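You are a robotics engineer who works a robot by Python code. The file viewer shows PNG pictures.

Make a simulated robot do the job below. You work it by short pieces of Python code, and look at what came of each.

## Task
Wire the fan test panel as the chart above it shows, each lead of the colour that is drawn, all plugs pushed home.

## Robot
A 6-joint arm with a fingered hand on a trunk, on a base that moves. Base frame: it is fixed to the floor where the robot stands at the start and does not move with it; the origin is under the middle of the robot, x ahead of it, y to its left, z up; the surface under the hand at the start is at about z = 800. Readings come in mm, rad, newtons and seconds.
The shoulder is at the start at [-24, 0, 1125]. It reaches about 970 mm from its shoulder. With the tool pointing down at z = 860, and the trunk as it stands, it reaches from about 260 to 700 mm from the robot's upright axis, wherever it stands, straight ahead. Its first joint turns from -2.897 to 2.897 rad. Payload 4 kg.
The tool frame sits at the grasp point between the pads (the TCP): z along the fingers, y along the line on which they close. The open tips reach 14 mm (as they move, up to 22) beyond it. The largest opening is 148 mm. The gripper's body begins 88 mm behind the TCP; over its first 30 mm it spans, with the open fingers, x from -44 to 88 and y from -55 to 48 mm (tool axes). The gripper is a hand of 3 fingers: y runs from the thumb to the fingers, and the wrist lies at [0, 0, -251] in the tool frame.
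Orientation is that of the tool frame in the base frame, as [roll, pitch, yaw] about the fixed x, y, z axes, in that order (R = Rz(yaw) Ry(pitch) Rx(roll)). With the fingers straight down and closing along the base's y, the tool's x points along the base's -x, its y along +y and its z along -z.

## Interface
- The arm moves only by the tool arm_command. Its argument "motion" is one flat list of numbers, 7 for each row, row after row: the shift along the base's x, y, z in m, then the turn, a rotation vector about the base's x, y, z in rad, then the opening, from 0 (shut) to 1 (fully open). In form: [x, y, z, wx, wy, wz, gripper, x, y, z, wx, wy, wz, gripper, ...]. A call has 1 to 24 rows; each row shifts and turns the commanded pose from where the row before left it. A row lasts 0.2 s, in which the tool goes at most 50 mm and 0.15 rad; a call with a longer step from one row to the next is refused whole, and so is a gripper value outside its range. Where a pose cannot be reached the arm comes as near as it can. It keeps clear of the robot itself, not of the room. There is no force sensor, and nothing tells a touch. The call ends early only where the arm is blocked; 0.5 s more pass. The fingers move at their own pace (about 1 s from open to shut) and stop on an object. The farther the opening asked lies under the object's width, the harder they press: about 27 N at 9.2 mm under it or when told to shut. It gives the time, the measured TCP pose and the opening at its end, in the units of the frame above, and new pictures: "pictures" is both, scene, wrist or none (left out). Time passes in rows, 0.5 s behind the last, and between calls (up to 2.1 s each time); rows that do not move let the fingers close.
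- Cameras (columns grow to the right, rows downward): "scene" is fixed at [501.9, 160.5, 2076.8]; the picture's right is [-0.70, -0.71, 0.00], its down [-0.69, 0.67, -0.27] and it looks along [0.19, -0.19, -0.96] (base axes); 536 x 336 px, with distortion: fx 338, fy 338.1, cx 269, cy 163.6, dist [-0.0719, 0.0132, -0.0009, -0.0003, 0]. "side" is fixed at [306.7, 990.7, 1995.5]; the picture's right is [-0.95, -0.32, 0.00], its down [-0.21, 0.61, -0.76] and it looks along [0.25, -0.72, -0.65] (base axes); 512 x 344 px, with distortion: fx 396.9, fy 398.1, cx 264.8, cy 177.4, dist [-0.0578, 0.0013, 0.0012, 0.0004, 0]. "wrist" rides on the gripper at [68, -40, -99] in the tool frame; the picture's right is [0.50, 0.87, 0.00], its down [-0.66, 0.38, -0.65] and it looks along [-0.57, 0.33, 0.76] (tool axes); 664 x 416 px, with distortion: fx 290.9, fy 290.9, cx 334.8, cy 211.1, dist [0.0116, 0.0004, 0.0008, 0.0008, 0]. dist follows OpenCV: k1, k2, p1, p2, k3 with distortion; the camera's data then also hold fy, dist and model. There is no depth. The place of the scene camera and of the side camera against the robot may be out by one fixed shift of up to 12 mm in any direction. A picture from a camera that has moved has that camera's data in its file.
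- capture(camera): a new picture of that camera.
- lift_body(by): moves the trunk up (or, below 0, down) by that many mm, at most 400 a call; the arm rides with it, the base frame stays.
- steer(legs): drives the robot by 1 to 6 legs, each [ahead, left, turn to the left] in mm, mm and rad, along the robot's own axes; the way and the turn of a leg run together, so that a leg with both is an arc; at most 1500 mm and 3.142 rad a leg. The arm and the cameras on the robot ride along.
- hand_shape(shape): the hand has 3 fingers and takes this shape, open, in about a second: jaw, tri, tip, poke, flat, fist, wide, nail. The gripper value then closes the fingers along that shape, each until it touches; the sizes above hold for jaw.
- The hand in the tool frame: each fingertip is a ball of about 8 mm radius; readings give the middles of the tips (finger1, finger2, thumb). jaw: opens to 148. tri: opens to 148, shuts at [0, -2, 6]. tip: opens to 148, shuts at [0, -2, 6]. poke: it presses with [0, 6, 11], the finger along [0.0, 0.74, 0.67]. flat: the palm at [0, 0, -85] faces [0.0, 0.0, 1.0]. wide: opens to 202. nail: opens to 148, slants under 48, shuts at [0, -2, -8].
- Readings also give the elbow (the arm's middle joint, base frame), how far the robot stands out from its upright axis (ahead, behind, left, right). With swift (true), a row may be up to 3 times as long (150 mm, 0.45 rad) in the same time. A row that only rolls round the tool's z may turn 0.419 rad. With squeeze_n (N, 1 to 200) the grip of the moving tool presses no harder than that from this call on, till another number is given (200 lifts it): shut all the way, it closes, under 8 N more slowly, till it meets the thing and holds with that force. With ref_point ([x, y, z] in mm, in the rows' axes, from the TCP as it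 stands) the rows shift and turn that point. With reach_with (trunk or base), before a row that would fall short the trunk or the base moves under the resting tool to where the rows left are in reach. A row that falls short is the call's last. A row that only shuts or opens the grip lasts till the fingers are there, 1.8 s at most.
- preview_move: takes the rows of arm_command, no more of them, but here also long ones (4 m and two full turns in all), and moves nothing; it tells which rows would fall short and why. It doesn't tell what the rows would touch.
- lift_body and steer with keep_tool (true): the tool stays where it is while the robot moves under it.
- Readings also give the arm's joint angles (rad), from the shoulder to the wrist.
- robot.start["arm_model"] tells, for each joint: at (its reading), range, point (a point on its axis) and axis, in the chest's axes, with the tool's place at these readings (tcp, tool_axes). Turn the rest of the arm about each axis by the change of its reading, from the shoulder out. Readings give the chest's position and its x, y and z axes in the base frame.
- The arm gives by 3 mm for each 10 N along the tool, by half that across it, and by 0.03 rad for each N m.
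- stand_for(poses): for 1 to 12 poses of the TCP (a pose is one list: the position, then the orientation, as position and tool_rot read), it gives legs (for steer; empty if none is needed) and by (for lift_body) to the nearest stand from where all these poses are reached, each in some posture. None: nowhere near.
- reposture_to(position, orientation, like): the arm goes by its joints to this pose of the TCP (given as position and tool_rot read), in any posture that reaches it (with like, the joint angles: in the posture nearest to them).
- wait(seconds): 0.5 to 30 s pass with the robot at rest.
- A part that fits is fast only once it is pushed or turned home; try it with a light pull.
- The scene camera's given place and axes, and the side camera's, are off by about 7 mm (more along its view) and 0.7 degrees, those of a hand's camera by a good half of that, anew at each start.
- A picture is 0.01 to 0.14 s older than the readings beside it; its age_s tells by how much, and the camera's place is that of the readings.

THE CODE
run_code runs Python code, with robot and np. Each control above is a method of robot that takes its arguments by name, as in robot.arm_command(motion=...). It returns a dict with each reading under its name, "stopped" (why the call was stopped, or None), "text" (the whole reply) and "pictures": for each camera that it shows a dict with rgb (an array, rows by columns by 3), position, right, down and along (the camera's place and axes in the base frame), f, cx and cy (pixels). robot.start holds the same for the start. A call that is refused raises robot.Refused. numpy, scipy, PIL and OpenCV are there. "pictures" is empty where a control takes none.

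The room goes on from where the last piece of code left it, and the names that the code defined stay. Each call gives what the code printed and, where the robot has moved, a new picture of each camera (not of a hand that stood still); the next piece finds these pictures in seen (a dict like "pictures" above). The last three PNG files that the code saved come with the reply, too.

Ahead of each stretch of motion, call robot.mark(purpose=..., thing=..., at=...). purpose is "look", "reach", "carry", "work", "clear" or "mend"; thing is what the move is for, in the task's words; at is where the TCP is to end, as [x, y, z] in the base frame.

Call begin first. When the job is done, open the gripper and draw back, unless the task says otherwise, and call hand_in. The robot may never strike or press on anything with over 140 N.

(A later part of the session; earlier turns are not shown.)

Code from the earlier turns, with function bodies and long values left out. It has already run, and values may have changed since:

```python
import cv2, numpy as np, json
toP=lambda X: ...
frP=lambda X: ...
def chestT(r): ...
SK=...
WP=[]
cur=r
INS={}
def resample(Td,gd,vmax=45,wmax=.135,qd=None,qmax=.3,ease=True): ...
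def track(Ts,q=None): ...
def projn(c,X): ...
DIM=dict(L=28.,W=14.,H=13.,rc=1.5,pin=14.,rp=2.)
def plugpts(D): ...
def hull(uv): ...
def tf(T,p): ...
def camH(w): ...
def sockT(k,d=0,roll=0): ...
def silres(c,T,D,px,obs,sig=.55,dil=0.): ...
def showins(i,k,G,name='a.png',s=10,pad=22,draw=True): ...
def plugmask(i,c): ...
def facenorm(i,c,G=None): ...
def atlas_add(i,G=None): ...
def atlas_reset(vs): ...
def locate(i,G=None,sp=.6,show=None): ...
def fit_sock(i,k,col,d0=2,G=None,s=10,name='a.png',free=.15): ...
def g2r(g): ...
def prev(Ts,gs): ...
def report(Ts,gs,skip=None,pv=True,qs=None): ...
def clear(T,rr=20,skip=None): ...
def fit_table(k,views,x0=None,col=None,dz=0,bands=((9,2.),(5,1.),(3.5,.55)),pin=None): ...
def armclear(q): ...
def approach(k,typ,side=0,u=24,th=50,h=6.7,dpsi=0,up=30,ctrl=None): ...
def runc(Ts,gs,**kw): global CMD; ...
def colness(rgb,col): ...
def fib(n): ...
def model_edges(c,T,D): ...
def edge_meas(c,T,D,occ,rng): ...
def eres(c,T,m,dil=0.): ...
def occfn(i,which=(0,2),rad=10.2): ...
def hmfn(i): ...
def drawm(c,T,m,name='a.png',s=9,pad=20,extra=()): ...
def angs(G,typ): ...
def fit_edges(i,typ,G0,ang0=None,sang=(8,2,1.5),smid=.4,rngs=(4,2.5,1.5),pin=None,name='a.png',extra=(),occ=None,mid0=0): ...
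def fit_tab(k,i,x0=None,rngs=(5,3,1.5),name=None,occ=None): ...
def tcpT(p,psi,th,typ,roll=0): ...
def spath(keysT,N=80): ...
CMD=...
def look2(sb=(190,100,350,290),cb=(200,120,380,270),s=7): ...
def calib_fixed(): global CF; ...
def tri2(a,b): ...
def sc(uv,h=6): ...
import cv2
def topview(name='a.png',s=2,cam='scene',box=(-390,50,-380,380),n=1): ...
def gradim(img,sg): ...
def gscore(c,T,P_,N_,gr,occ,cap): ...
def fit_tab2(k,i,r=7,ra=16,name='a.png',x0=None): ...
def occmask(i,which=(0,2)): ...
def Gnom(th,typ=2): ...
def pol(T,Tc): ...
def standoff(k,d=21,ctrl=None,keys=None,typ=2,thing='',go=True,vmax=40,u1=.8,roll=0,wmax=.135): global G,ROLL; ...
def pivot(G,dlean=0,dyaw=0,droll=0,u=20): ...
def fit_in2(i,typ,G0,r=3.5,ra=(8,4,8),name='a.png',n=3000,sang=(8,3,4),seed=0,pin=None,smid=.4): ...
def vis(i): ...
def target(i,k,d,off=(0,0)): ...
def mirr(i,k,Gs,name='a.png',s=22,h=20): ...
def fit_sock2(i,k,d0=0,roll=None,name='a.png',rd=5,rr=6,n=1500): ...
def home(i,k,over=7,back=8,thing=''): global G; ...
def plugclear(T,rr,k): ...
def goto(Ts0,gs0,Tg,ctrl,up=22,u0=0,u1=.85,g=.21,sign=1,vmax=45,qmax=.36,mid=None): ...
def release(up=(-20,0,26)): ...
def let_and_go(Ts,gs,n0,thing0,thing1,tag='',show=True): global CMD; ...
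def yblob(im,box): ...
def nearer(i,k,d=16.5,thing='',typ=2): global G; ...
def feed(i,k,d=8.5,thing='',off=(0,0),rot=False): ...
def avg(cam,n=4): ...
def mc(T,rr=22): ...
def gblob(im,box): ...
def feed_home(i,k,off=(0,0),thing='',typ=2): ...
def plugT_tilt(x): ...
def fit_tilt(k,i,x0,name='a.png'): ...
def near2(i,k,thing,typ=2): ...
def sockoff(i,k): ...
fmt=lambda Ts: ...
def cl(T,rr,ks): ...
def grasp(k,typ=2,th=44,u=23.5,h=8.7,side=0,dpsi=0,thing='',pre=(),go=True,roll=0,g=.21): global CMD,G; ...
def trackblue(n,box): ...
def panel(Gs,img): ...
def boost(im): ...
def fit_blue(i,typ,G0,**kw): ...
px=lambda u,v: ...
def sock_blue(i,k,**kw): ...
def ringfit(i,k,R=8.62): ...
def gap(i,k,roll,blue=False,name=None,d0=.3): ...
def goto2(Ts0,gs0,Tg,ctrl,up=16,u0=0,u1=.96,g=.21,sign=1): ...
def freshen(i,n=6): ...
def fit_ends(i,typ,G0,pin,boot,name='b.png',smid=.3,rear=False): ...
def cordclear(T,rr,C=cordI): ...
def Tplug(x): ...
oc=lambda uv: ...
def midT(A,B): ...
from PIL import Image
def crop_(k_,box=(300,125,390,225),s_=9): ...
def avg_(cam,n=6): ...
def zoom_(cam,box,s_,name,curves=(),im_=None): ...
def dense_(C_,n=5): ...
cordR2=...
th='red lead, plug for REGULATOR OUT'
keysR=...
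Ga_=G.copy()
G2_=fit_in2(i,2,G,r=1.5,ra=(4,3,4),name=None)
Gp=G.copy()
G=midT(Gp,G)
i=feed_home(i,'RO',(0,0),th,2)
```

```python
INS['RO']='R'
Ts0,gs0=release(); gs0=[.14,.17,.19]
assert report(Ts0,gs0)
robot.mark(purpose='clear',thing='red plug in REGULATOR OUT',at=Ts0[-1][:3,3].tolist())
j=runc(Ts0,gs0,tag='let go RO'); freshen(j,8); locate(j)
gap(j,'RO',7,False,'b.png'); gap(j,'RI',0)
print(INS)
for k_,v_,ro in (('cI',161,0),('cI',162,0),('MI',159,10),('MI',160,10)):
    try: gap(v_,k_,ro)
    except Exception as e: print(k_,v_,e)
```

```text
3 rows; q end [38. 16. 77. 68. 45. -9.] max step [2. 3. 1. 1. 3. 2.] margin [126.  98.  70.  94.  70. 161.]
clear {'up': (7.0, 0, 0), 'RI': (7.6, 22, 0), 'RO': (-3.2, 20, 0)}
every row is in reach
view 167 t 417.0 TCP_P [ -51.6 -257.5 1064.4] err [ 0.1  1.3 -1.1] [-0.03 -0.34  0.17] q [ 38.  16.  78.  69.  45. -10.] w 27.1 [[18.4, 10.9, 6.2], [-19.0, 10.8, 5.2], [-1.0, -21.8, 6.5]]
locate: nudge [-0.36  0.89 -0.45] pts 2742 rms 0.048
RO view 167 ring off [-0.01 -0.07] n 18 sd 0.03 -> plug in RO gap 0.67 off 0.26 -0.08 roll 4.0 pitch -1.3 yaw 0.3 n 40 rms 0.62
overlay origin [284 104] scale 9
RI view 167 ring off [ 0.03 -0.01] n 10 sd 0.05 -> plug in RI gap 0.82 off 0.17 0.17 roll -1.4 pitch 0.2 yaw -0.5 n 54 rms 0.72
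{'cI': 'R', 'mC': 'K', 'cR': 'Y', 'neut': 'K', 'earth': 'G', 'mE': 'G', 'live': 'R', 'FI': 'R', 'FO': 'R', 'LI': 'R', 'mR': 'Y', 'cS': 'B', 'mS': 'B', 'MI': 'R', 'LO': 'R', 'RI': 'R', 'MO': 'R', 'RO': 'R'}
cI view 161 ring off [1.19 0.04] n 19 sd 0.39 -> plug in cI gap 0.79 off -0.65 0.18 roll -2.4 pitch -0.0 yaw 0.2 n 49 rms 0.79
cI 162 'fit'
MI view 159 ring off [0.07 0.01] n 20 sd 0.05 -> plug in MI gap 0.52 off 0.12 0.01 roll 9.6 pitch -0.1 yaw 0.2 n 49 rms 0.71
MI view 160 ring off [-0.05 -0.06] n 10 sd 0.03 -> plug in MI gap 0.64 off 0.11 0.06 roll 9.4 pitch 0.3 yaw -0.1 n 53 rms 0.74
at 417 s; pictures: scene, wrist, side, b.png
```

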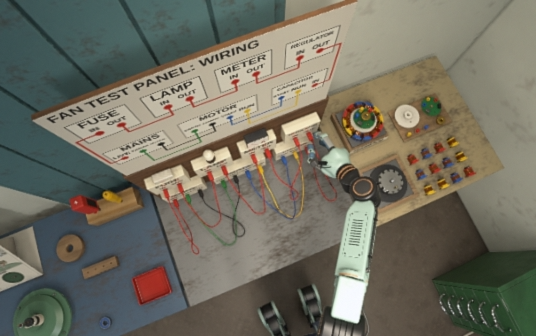

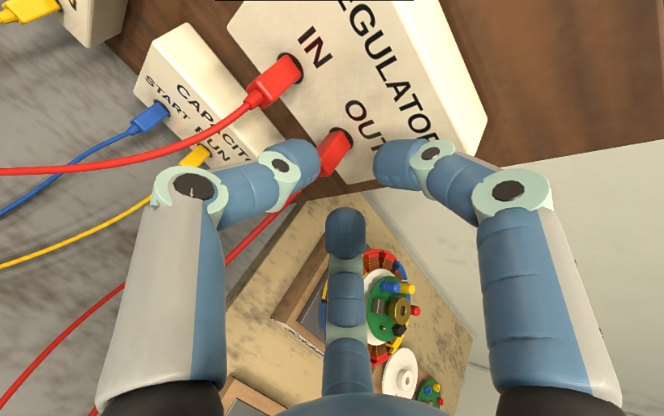

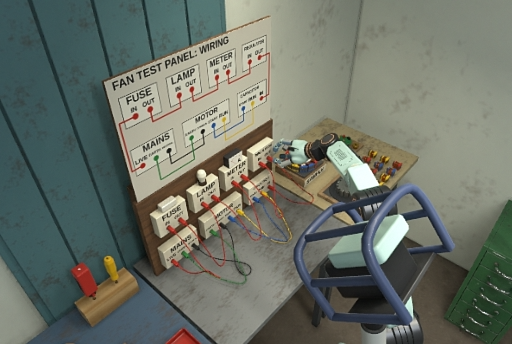

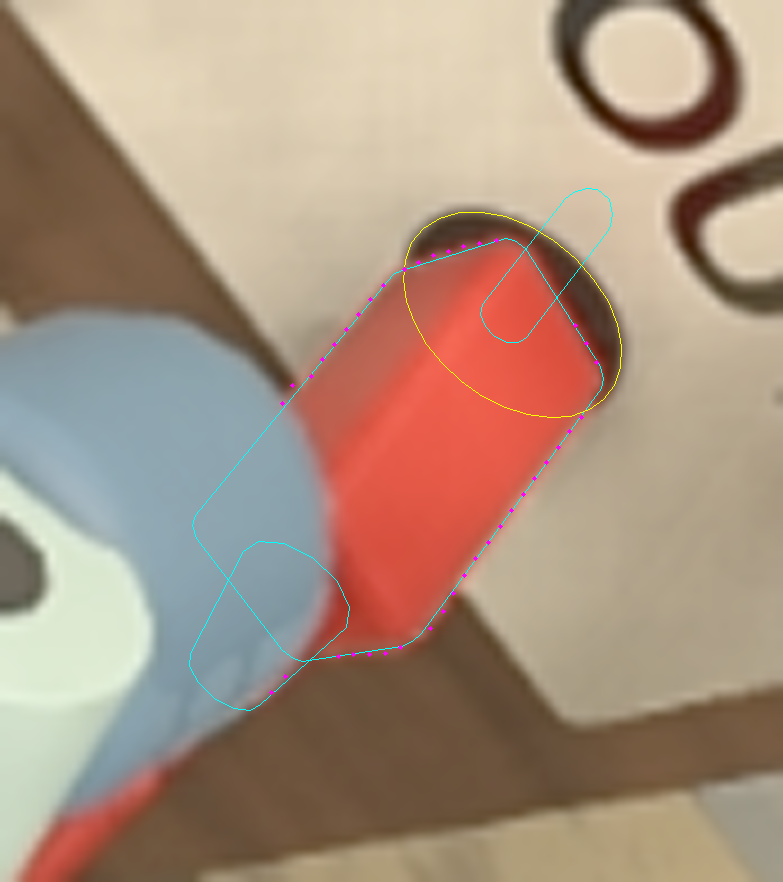

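```python
locate(162); gap(162,'cI',0,False,'b.png')
cH_=camH(WP[j])
def inview_(T_):
    out={}
    for k_ in INS:
        p_=tf(np.linalg.inv(T_),frP(np.array([-14.,*SK[k_]]))); out[k_]=tuple(np.round(projn(cH_,p_)).astype(int).tolist())
    return out
for p_,ps,t_,ro in (([-250,-200,1110],0,58,8),([-270,-150,1100],20,58,8),([-270,-150,1100],35,62,0),([-280,-100,1090],30,65,0)):
    T_=tcpT(p_,ps,t_,2,ro); print(p_,ps,t_,ro,pol(T_,chestT(cur)),inview_(T_))
```

```text
locate: nudge [0.33 1.11 0.13] pts 238 rms 0.039
cI view 162 ring off [ 0.27 -0.05] n 31 sd 0.04 -> plug in cI gap 0.23 off 0.20 -0.28 roll -1.2 pitch -0.9 yaw 0.7 n 48 rms 0.84
overlay origin [368   0] scale 9
[-250, -200, 1110] 0 58 8 56/72/-18 {'cI': (331, 127), 'mC': (169, -84), 'cR': (311, 102), 'neut': (22, -279), 'earth': (-55, -381), 'mE': (126, -141), 'live': (-156, -516), 'FI': (-760, -2314), 'FO': (-241, -1232), 'LI': (115, -504), 'mR': (237, 5), 'cS': (289, 73), 'mS': (206, -36), 'MI': (303, -138), 'LO': (194, -348), 'RI': (397, 41), 'MO': (339, -70), 'RO': (419, 81)}
[-270, -150, 1100] 20 58 8 74/72/-31 {'cI': (373, 200), 'mC': (297, 18), 'cR': (362, 174), 'neut': (248, -100), 'earth': (229, -148), 'mE': (281, -20), 'live': (207, -201), 'FI': (285, -431), 'FO': (313, -333), 'LI': (361, -166), 'mR': (325, 87), 'cS': (350, 146), 'mS': (312, 54), 'MI': (415, 12), 'LO': (380, -102), 'RI': (455, 146), 'MO': (429, 59), 'RO': (467, 182)}
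[-270, -150, 1100] 35 62 0 85/74/-48 {'cI': (340, 239), 'mC': (307, 56), 'cR': (335, 211), 'neut': (289, -48), 'earth': (281, -87), 'mE': (301, 22), 'live': (274, -129), 'FI': (377, -241), 'FO': (384, -181), 'LI': (397, -65), 'mR': (319, 122), 'cS': (330, 182), 'mS': (313, 90), 'MI': (414, 78), 'LO': (402, -17), 'RI': (428, 201), 'MO': (419, 119), 'RO': (433, 237)}
[-280, -100, 1090] 30 65 0 77/79/-49 {'cI': (349, 255), 'mC': (304, 81), 'cR': (342, 228), 'neut': (277, -23), 'earth': (266, -63), 'mE': (295, 46), 'live': (255, -106), 'FI': (359, -211), 'FO': (370, -150), 'LI': (390, -35), 'mR': (320, 144), 'cS': (335, 202), 'mS': (312, 113), 'MI': (415, 104), 'LO': (399, 13), 'RI': (436, 219), 'MO': (422, 143), 'RO': (442, 252)}
at 417 s; pictures: b.png
```

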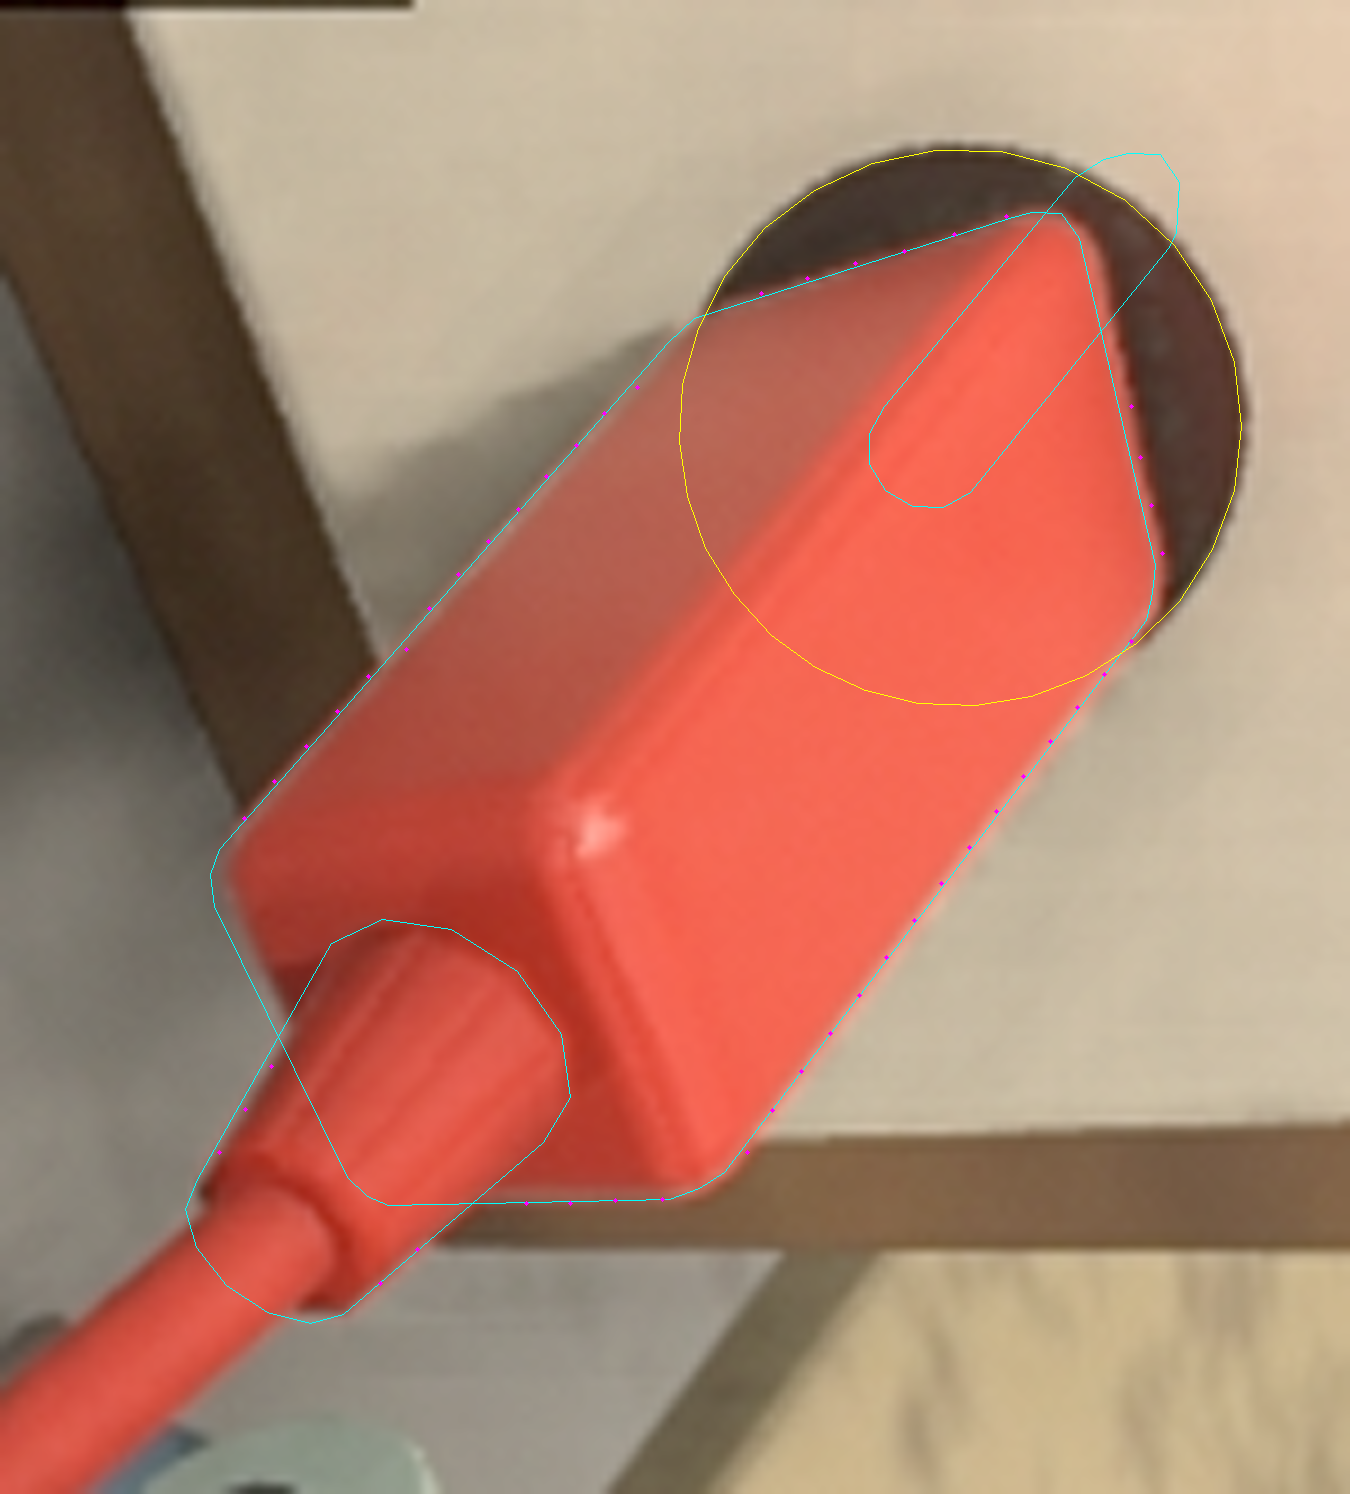

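```python
Te_=tcpT([-270,-185,1135],14,58,2,8)
Td_=spath([CMD,tcpT([-130,-250,1100],3,58,2,8),Te_]); Ts,_=resample(Td_,np.zeros(len(Td_)),vmax=42,wmax=.14,qd=track(Td_))
gs=[float(np.interp(-toP(T_[:3,3])[0],[60,100,240],[.2,.25,1])) for T_ in Ts]
for T_,g_ in zip(Ts,gs): print(np.round(toP(T_[:3,3])),round(g_,2),cordclear(T_,g2r(g_),cordR2),{k:v for k,v in clear(T_,g2r(g_)).items() if v[0]<45})
assert report(Ts,gs)
robot.mark(purpose='clear',thing='wired fan test panel',at=Te_[:3,3].tolist())
j=runc(Ts,gs,tag='drawn back')
imS=zoom_('scene',(130,100,360,270),6,'a.png'); imD=zoom_('side',(130,120,330,300),6,'b.png')
Image.fromarray(cv2.resize(avg_('wrist'),None,fx=2,fy=2,interpolation=cv2.INTER_CUBIC)).save('c.png')
```

```text
[ -73. -259. 1077.] 0.22 (51.3, 20, 5) {'RO': (40.3, 10)}
[-110. -254. 1093.] 0.3 (74.9, 20, 5) {}
[-147. -245. 1106.] 0.5 (106.3, 20, 10) {}
[-183. -232. 1116.] 0.7 (143.3, 20, 10) {}
[-219. -215. 1125.] 0.88 (171.1, 10, 10) {}
[-253. -195. 1132.] 1.0 (193.6, 10, 12) {}
[-270. -185. 1135.] 1.0 (204.7, 10, 13) {}
7 rows; q end [ 58. -10. 104.  71.  75. -24.] max step [4. 5. 5. 1. 6. 3.] margin [106.  74.  43.  93.  40. 148.]
clear {}
every row is in reach
view 168 t 418.9 TCP_P [-268.7 -183.9 1135. ] err [ 1.3  1.1 -0. ] [-0.03 -0.43  0.06] q [ 58. -10. 104.  72.  74. -24.] w 147.3 [[70.9, 42.7, 6.5], [-70.4, 41.0, 6.4], [-0.1, -83.2, 6.3]]
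at 419 s; pictures: scene, wrist, side, a.png, b.png, c.png
```

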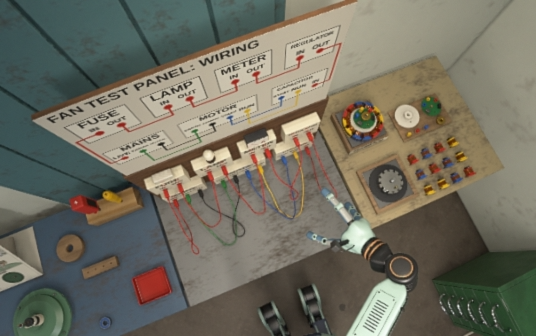

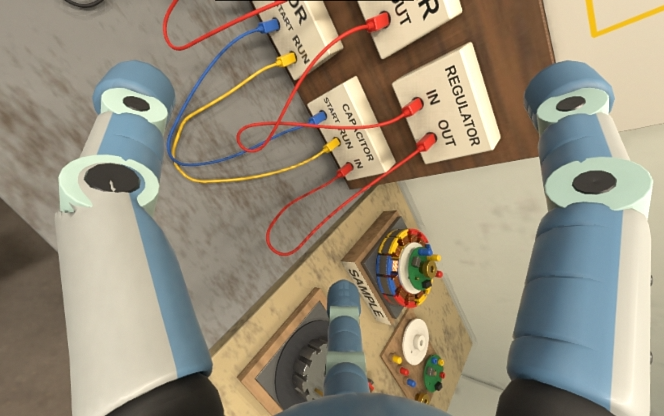

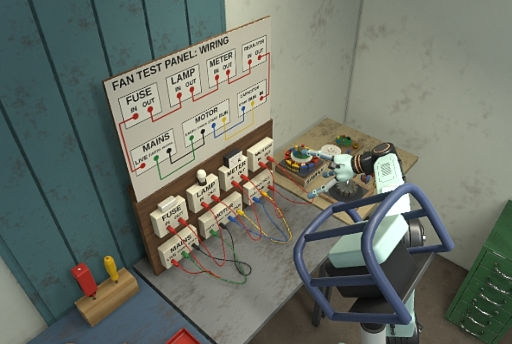

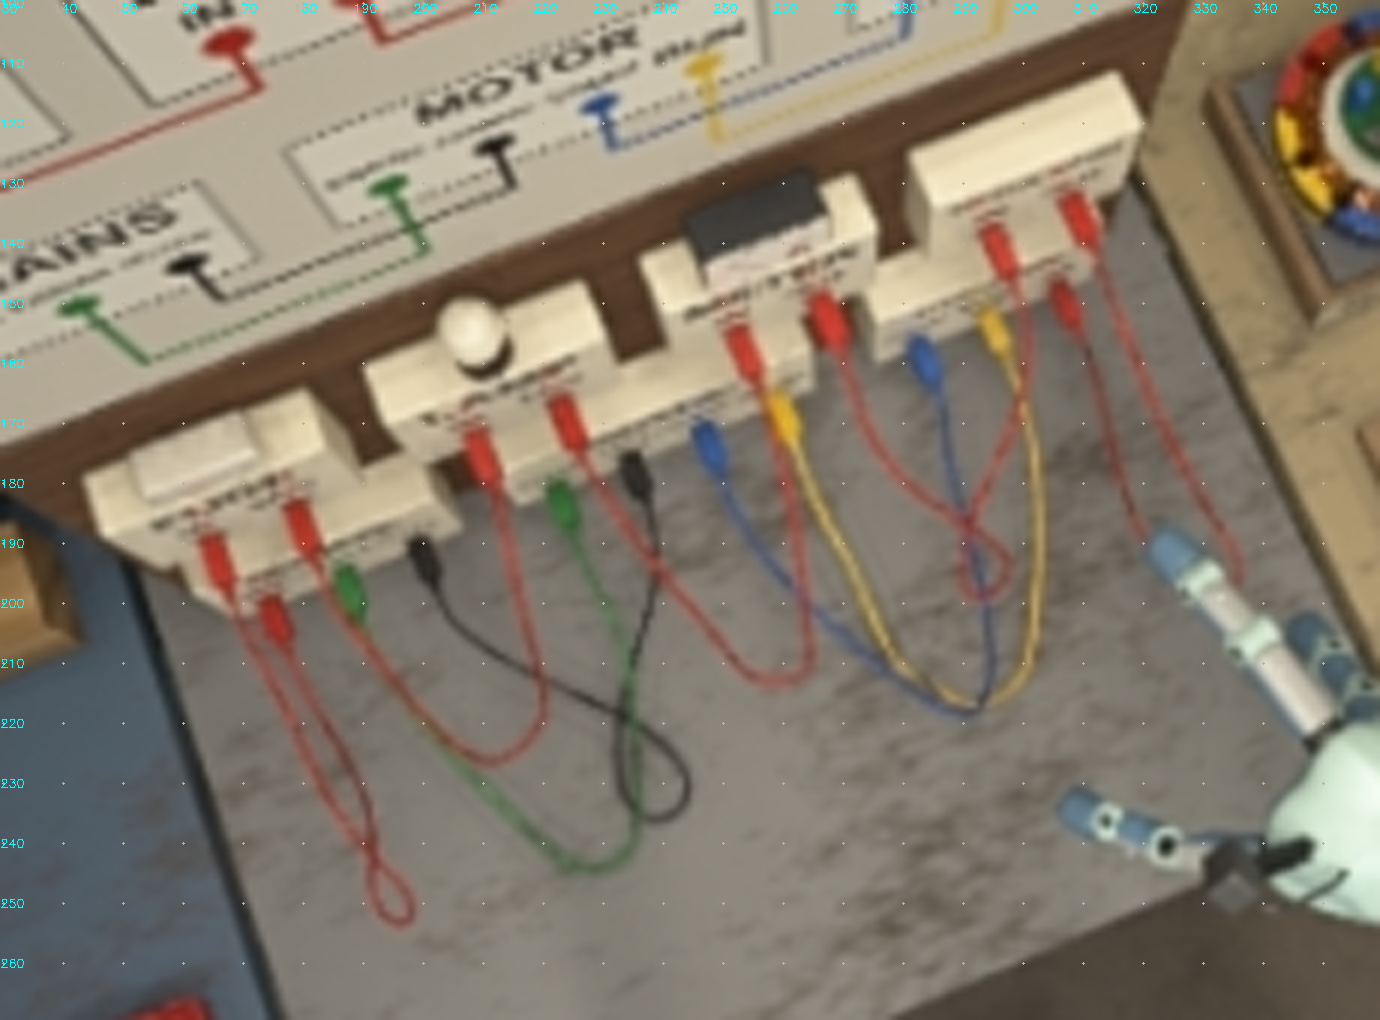

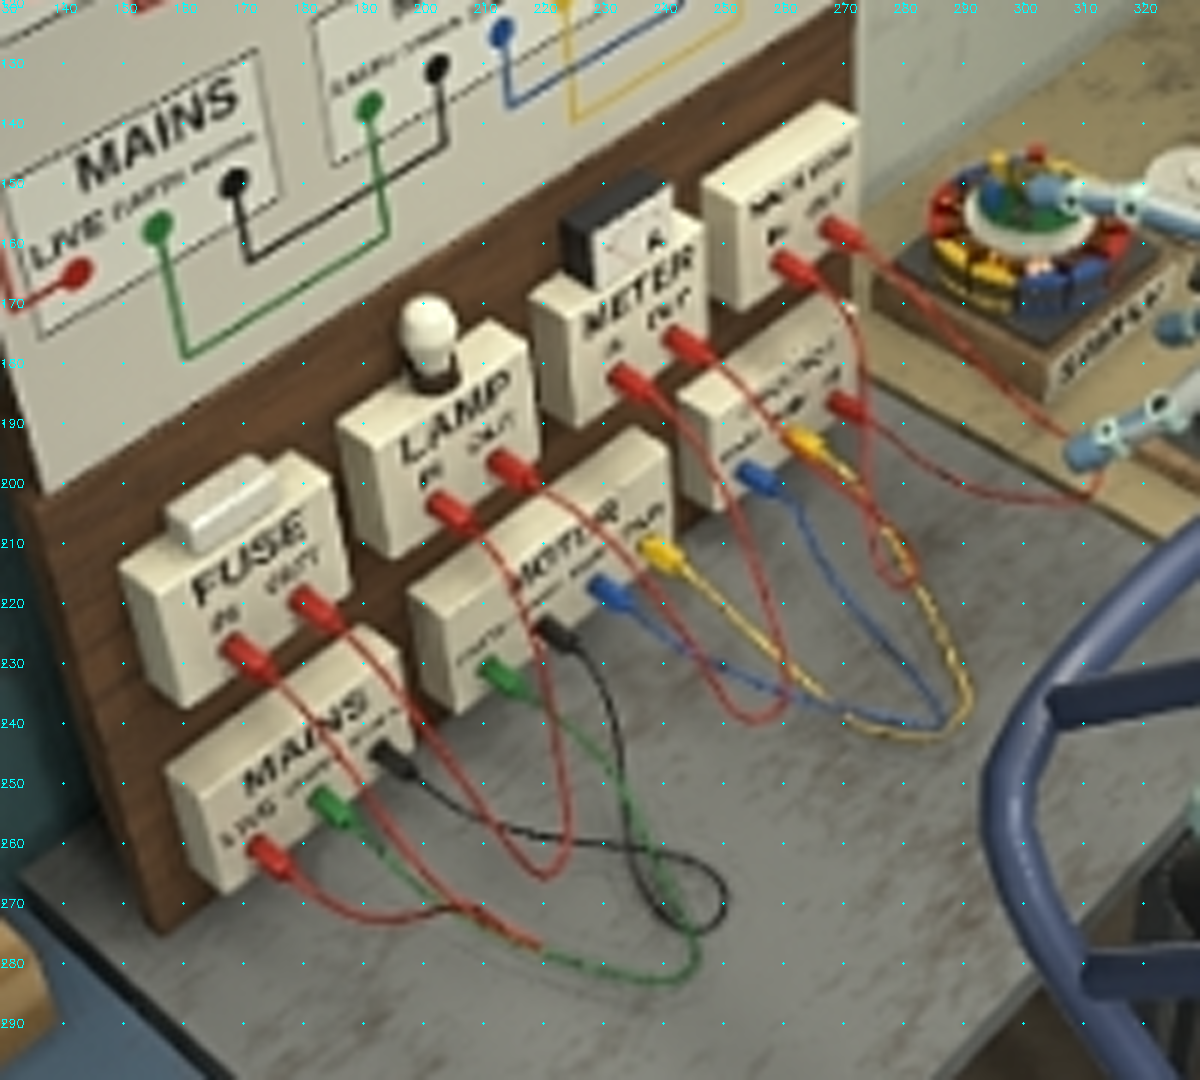

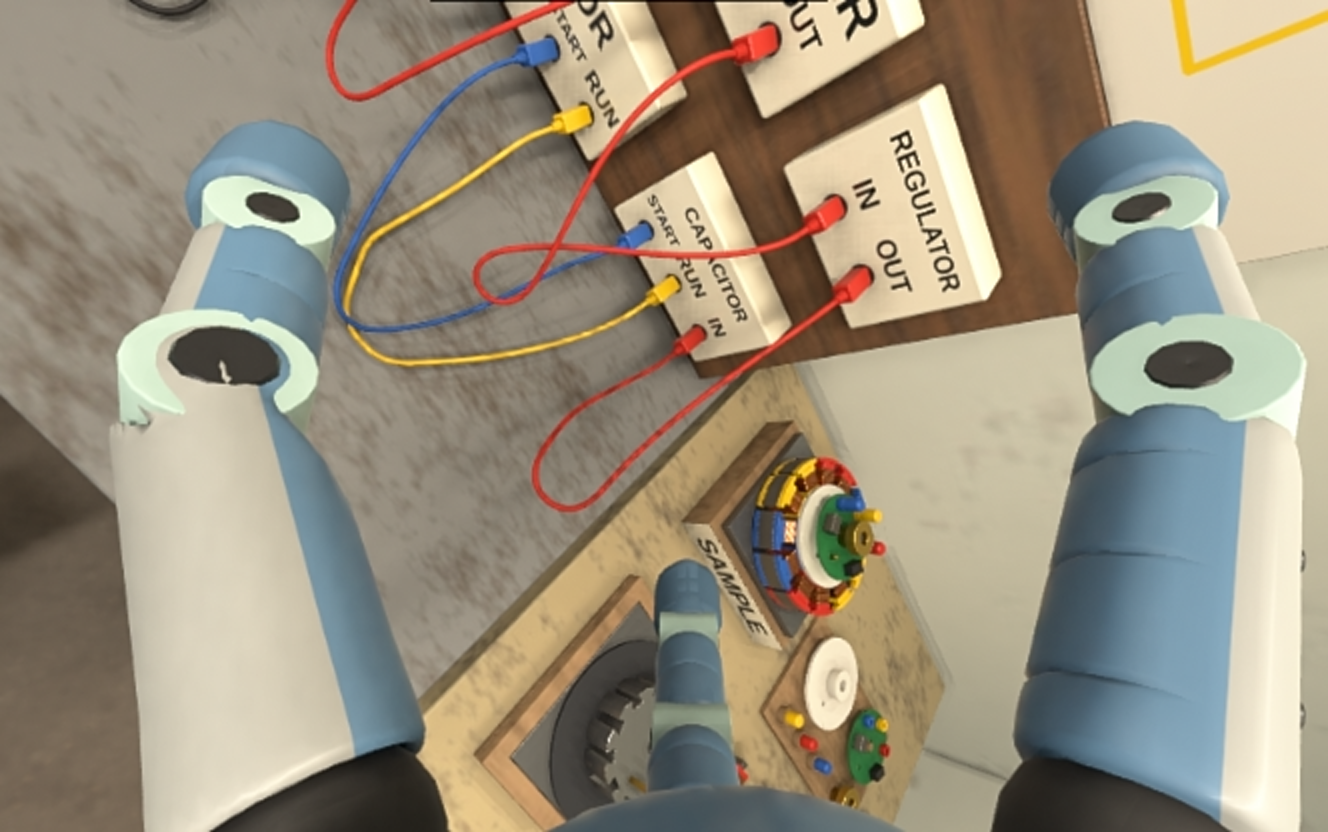

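```python
ims_={c_:avg_(c_,10) for c_ in ('scene','side')}
b_,p_,rl_=plugpts(DIM); rows_=[]
order_=['FI','FO','LI','LO','MI','MO','RI','RO','live','earth','neut','mE','mC','mS','mR','cS','cR','cI']
for c_ in ('scene','side'):
    tiles=[]
    for k_ in order_:
        T_=sockT(k_,0,0); m_=projn(CF[c_],tf(T_,[-16,0,0])); s_=8
        M_=np.array([[s_,0,80-s_*m_[0]],[0,s_,80-s_*m_[1]]]); t_=cv2.warpAffine(ims_[c_],M_,(160,160),flags=cv2.INTER_CUBIC)
        for q_ in (b_,rl_): cv2.polylines(t_,[((hull(projn(CF[c_],tf(T_,q_)))-m_)*s_+80).astype(np.int32)],True,(0,255,255),1)
        cv2.putText(t_,k_,(2,14),0,.5,(255,255,255),1); tiles.append(t_)
    rows_+=[np.hstack(tiles[:9]),np.hstack(tiles[9:])]
Image.fromarray(np.vstack(rows_)).save('a.png')
st_=robot.start['pictures']
Image.fromarray(np.vstack([cv2.resize(st_['scene']['rgb'],None,fx=2,fy=2,interpolation=cv2.INTER_CUBIC),cv2.resize(ims_['scene'],None,fx=2,fy=2,interpolation=cv2.INTER_CUBIC)])).save('b.png')
Image.fromarray(cv2.resize(ims_['side'][10:300,95:320],None,fx=4.5,fy=4.5,interpolation=cv2.INTER_CUBIC)).save('c.png')
freshen(j,8); locate(j)
for k_,ro,bl in (('RO',5,0),('RI',0,0),('MO',14,0),('cI',0,0),('cR',0,0),('mR',0,0),('cS',0,1),('mS',0,1)):
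    try: gap(j,k_,ro,bool(bl))
    except Exception as e: print(k_,e)
```

```text
locate: nudge [ 0.02 -0.07 -0.04] pts 2919 rms 0.065
RO 168 no ring
RI 168 no ring
MO 168 no ring
cI 168 no ring
cR 168 no ring
mR 168 no ring
cS view 168 ring off [ 0.39 -0.12] n 50 sd 0.11 -> plug in cS gap -2.31 off -0.19 0.02 roll -14.8 pitch -0.3 yaw 0.4 n 39 rms 0.95
mS view 168 ring off [-0.19 -0.38] n 53 sd 0.22 -> plug in mS gap -1.81 off -0.12 -0.06 roll 19.1 pitch -0.1 yaw -0.1 n 69 rms 0.79
at 419 s; pictures: a.png, b.png, c.png
```

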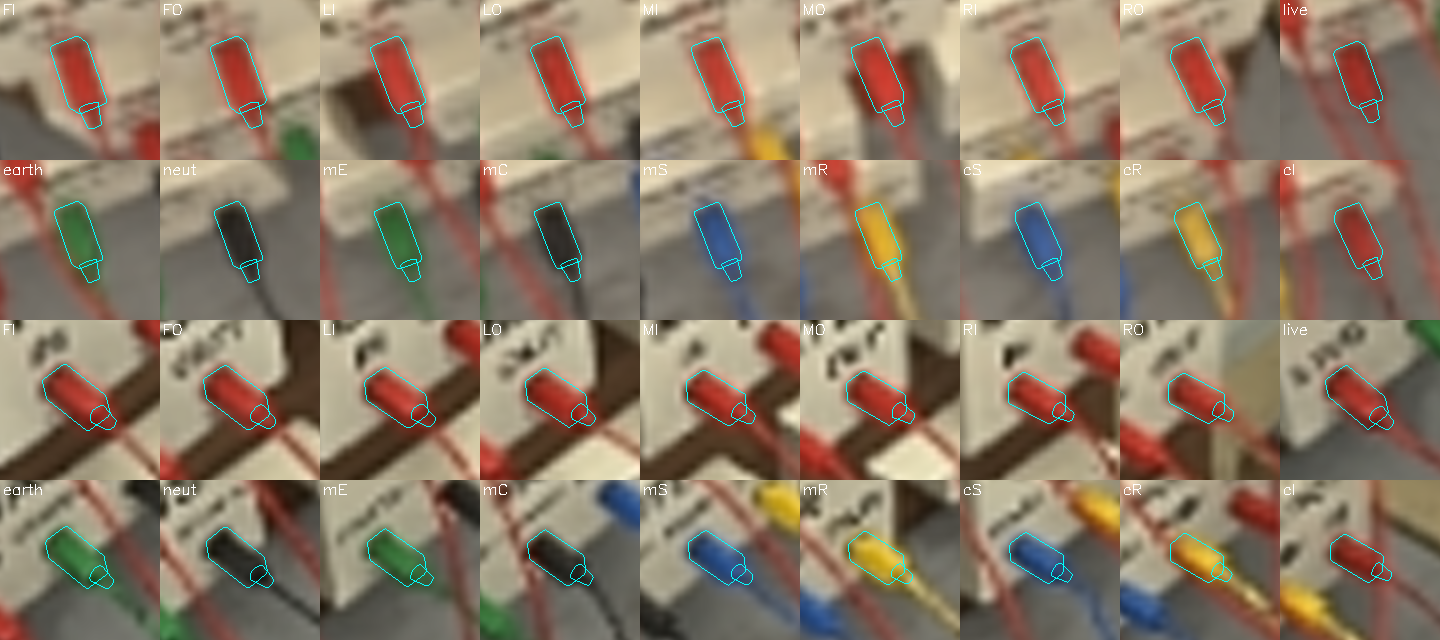

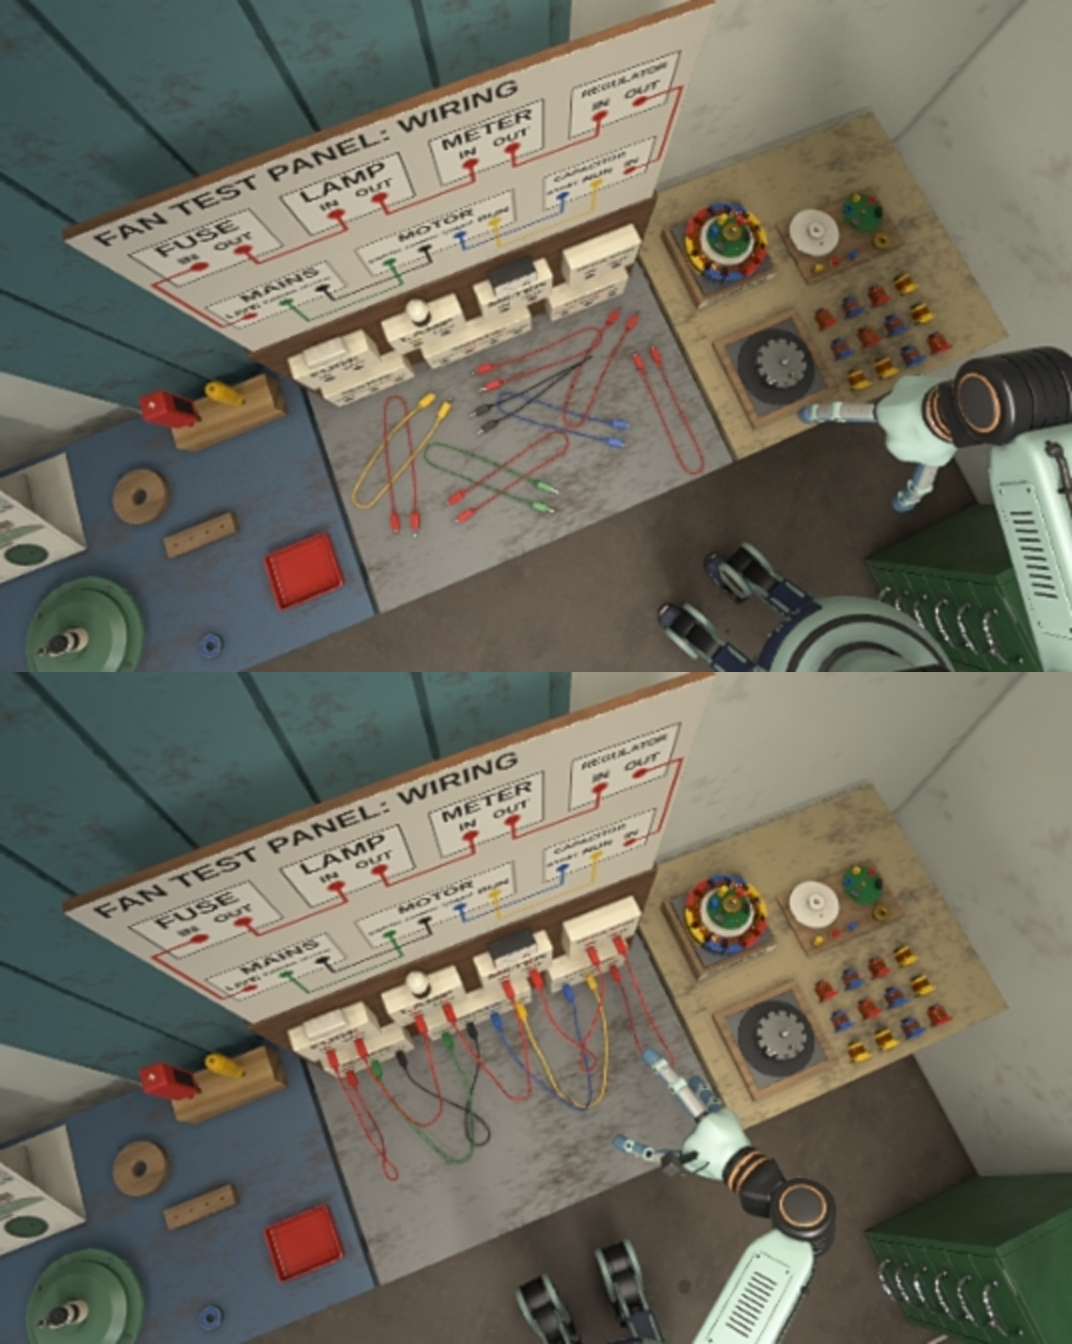

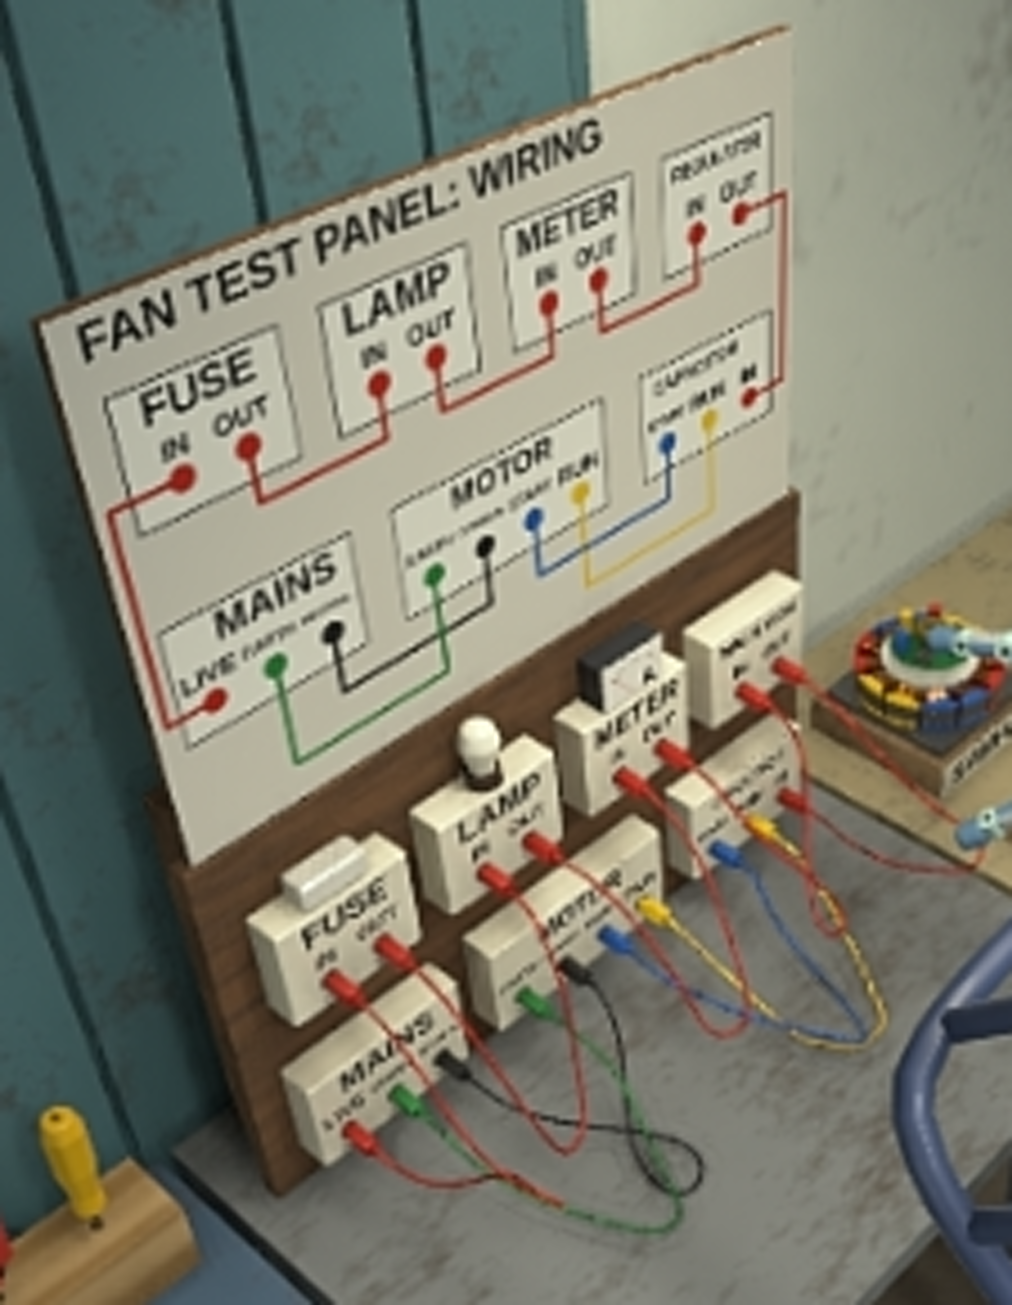

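Request:
hand_in()

```text
Handed in.
```

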